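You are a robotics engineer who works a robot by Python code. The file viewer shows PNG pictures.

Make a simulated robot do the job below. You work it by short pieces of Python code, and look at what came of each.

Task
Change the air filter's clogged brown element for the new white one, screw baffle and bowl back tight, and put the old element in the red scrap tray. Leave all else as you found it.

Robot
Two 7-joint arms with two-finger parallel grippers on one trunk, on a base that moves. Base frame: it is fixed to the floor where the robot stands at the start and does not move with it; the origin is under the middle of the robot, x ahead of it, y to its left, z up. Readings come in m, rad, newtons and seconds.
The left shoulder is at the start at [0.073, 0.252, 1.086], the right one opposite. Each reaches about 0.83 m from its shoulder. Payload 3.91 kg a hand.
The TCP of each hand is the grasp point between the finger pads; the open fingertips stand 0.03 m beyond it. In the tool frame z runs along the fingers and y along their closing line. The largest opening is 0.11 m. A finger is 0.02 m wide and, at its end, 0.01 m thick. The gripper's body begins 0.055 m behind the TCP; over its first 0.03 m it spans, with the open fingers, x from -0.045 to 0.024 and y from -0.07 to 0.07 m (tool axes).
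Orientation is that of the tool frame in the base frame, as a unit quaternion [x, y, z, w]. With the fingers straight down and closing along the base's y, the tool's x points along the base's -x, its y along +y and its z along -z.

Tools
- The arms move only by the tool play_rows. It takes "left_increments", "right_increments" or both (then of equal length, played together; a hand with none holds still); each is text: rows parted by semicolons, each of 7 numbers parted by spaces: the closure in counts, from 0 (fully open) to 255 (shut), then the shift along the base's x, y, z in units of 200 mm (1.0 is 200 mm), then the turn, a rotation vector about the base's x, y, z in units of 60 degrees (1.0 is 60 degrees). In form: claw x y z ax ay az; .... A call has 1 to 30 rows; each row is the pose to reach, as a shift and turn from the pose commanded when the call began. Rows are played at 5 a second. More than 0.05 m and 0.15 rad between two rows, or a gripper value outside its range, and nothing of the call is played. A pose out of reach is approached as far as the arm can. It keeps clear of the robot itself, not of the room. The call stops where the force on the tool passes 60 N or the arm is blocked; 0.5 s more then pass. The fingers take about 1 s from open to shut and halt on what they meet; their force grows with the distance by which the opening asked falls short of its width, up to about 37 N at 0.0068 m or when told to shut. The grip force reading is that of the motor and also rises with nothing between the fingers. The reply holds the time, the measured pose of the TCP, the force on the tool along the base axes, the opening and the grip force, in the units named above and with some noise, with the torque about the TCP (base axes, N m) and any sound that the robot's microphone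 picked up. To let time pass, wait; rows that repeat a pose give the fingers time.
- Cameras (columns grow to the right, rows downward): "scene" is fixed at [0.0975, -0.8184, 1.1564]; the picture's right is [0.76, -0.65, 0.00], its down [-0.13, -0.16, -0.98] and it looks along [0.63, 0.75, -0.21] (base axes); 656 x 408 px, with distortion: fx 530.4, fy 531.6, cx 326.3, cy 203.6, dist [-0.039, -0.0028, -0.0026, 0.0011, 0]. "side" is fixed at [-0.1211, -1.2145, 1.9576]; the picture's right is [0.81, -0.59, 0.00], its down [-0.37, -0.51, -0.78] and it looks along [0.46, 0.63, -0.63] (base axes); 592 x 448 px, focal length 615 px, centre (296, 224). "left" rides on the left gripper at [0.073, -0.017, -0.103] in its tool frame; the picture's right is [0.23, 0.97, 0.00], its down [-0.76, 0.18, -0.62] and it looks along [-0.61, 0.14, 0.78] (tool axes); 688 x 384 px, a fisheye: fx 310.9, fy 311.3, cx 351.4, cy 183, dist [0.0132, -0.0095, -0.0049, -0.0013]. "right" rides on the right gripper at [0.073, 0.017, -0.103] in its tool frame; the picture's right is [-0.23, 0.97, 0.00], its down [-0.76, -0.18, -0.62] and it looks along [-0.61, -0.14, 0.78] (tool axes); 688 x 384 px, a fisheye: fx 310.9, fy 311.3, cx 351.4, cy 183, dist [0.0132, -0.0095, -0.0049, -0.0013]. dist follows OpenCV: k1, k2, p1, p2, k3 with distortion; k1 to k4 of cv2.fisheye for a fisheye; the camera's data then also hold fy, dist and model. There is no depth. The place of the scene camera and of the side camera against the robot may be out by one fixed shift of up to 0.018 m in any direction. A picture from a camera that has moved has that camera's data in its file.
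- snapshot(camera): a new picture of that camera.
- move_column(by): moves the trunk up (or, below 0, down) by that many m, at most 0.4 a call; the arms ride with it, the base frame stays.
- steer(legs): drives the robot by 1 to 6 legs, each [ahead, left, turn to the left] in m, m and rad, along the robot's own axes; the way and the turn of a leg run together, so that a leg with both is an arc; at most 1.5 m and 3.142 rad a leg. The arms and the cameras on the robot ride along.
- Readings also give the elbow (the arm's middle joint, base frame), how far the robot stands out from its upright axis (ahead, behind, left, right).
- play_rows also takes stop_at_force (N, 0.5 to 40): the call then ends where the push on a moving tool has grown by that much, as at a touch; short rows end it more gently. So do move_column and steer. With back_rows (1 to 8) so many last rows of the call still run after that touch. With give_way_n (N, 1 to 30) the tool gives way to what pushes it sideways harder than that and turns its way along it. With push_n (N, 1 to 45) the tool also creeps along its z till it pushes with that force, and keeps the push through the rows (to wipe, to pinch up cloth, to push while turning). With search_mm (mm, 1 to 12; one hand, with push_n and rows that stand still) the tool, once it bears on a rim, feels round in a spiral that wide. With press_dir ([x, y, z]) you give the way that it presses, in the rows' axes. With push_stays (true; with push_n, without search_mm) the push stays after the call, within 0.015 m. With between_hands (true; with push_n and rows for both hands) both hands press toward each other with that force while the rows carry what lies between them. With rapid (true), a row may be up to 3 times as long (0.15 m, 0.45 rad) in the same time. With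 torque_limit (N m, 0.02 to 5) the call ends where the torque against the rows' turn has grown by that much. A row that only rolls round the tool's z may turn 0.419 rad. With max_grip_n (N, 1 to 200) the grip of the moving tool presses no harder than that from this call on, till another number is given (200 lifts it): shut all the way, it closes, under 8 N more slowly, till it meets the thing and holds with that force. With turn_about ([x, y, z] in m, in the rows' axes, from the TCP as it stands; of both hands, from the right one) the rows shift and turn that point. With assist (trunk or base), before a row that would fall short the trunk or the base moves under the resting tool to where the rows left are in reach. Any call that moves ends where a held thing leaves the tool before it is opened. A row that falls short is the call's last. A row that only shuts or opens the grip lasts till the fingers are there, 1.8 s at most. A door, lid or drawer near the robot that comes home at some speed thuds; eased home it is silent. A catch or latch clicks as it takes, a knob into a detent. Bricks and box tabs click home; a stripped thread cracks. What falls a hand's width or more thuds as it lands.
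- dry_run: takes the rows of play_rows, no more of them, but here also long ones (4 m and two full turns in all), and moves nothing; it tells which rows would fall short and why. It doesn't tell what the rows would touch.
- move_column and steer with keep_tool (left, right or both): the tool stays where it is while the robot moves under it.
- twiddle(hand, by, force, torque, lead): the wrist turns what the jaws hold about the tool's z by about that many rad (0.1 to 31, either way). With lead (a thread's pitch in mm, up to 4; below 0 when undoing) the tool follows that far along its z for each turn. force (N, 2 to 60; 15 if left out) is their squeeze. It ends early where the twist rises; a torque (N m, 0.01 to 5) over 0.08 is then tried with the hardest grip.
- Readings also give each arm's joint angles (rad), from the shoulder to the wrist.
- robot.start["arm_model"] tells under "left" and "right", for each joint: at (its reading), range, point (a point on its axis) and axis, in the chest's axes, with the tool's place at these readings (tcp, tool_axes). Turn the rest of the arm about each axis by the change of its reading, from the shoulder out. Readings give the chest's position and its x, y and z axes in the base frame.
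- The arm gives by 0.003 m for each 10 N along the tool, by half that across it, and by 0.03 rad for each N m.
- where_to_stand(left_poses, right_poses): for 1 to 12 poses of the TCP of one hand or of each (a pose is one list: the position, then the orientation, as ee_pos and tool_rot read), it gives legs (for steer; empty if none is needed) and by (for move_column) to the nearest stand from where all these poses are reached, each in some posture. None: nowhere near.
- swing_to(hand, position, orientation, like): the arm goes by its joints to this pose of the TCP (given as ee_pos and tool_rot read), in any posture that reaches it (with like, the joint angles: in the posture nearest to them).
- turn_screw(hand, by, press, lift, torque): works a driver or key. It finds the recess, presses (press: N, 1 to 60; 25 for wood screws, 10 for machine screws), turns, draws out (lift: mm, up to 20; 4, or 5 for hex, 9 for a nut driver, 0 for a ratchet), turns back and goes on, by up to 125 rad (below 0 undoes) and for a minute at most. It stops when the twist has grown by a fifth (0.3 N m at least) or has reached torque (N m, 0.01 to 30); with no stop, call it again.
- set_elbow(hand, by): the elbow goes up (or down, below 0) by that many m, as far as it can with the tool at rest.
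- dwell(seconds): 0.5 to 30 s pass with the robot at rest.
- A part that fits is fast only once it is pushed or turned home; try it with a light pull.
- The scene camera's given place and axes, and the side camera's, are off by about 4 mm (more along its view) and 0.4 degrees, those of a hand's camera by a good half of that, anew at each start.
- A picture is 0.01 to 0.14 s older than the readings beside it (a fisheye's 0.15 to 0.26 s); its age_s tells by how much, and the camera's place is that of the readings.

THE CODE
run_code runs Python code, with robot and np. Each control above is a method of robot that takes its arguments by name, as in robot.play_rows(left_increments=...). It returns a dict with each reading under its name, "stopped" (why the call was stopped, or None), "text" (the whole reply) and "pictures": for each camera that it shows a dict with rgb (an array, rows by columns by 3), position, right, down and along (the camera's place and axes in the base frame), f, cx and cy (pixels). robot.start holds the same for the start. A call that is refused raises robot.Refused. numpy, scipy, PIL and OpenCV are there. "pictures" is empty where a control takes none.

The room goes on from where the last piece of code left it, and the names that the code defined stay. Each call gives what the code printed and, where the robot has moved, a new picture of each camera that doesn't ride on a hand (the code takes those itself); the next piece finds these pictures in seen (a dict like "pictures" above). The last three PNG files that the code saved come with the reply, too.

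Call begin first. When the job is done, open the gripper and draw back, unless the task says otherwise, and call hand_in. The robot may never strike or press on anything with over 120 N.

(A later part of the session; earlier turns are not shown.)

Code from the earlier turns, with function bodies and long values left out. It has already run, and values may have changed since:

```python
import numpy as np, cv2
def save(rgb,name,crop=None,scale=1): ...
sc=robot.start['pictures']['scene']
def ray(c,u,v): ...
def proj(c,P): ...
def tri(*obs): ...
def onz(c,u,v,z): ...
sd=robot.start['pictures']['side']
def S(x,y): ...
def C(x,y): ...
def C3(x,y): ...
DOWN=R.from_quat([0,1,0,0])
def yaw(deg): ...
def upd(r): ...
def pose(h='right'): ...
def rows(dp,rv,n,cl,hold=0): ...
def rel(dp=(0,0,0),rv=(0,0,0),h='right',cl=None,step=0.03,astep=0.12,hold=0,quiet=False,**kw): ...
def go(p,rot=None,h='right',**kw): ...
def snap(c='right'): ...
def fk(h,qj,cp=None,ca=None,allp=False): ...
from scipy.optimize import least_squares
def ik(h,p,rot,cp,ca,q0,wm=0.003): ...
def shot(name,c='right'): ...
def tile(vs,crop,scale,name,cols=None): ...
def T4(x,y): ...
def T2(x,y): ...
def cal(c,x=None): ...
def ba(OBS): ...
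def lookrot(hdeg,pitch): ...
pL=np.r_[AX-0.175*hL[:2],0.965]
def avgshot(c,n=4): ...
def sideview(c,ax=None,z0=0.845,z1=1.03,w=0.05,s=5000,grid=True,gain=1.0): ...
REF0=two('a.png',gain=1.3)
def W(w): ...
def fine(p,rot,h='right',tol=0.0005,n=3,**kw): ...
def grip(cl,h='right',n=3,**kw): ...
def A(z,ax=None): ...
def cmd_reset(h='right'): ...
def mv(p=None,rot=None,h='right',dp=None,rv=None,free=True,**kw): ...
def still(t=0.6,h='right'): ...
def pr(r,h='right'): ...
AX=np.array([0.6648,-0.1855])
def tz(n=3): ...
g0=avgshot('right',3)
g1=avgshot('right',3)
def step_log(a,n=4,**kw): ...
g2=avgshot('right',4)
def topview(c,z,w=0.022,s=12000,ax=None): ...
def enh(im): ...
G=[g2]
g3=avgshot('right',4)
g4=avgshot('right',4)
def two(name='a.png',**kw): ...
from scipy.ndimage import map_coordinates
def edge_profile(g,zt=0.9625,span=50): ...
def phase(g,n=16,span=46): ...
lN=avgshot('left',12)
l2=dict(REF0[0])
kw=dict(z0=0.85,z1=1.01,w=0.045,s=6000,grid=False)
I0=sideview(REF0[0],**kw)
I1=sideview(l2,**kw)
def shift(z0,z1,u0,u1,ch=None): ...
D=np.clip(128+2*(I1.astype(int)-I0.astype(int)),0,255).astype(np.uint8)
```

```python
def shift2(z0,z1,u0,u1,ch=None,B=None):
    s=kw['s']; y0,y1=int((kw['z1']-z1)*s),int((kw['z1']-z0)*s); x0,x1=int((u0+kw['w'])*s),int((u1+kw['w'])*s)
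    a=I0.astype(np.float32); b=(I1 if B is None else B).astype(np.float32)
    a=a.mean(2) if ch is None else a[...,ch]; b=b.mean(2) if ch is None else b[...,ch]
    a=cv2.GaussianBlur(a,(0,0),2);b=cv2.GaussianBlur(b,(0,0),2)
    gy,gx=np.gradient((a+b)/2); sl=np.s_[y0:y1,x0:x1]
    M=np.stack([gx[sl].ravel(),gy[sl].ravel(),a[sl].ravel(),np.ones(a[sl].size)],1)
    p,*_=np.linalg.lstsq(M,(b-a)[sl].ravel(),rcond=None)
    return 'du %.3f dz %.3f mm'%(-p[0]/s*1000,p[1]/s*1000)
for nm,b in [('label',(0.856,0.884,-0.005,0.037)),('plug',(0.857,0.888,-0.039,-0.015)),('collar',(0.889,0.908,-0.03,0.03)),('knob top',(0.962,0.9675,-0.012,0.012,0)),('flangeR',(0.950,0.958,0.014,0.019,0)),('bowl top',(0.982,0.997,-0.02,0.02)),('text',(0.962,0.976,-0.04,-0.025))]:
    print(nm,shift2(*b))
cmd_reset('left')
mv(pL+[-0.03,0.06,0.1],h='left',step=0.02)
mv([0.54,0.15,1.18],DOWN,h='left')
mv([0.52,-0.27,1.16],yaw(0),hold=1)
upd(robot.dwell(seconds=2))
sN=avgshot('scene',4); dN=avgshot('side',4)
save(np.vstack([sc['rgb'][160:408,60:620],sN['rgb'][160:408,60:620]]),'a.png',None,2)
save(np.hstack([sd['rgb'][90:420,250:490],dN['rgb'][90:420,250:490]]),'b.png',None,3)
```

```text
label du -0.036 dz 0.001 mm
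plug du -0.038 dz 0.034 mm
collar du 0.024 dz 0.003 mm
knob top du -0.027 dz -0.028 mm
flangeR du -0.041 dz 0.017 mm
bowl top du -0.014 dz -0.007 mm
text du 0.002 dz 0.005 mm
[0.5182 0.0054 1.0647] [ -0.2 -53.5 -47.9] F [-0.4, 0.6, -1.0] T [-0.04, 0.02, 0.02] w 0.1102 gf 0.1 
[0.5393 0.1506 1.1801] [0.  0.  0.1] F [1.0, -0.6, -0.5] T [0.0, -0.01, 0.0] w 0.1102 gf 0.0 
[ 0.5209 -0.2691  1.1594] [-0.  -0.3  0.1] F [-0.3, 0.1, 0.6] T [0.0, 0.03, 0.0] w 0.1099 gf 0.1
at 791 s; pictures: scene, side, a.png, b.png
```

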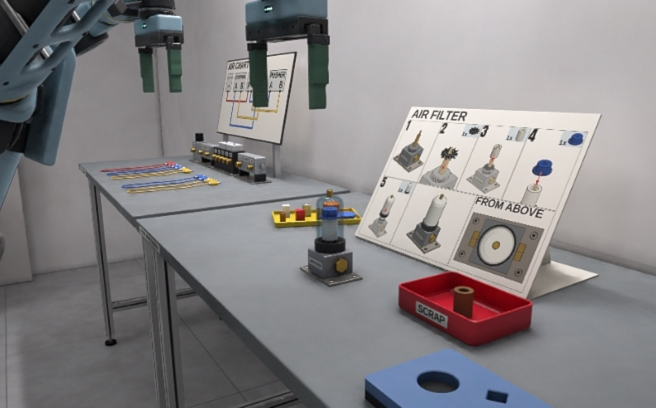

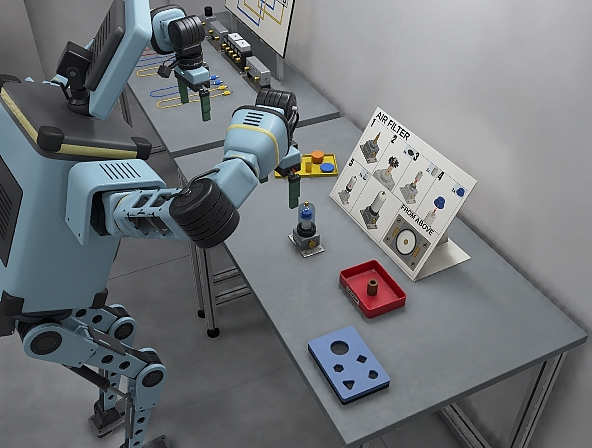

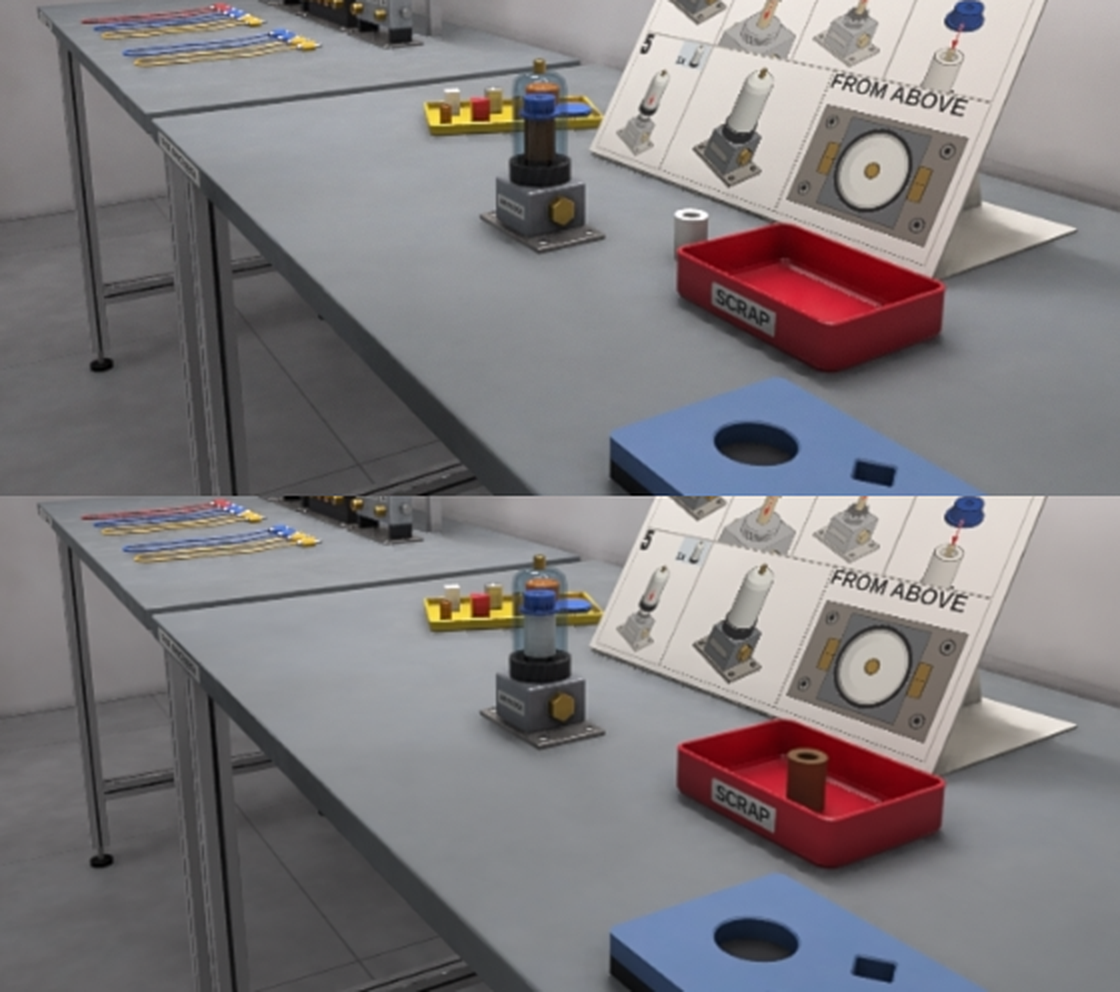

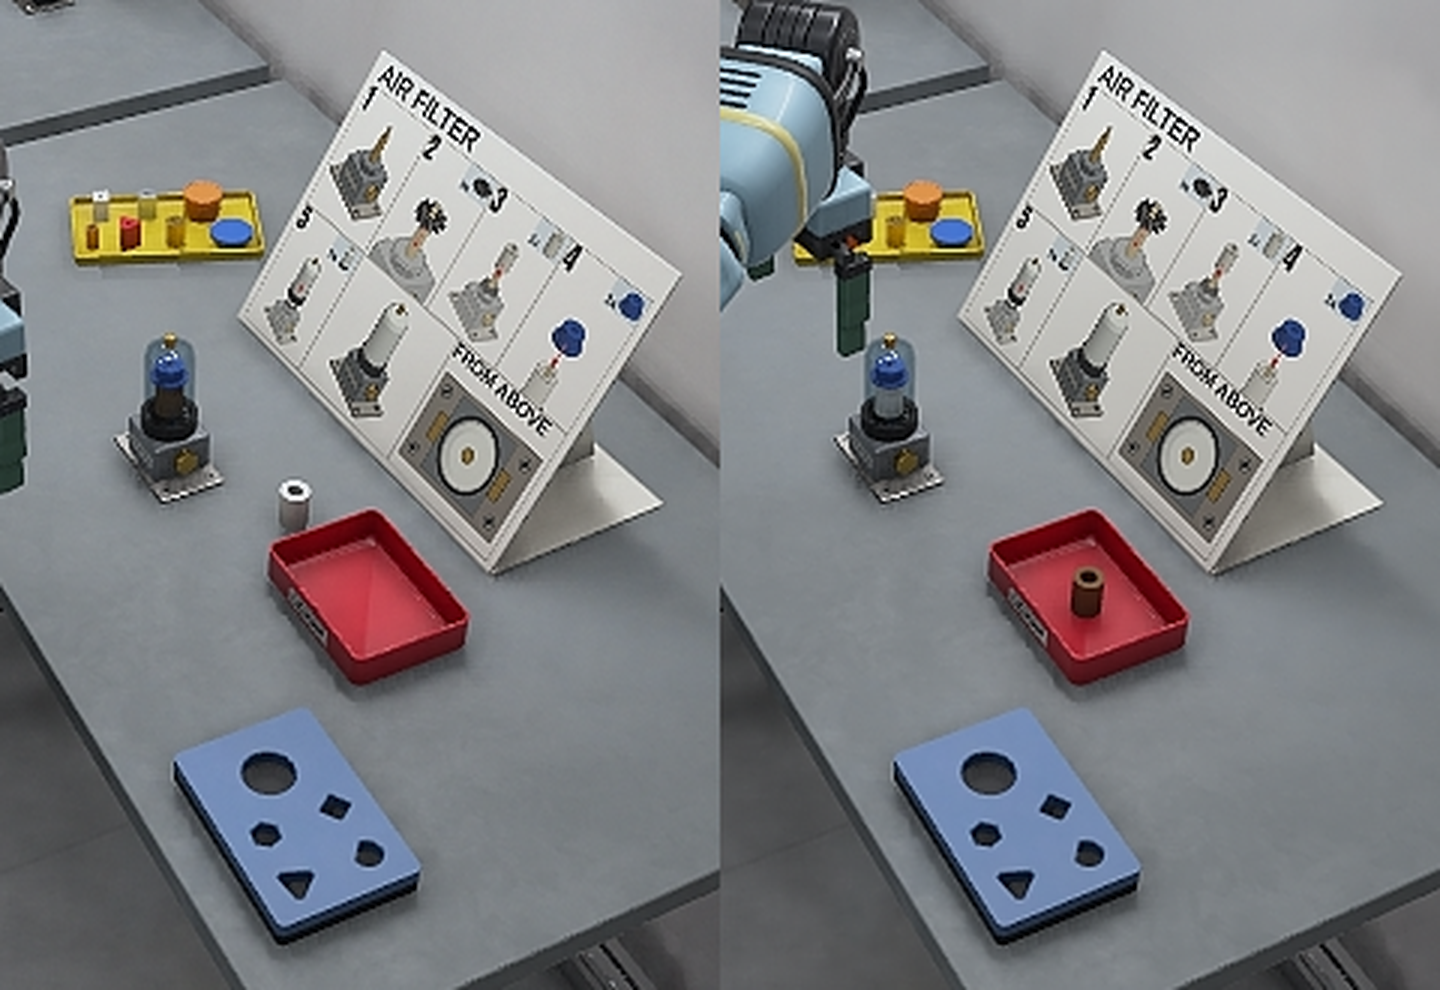

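Request:
hand_in()

```text
Handed in.
```

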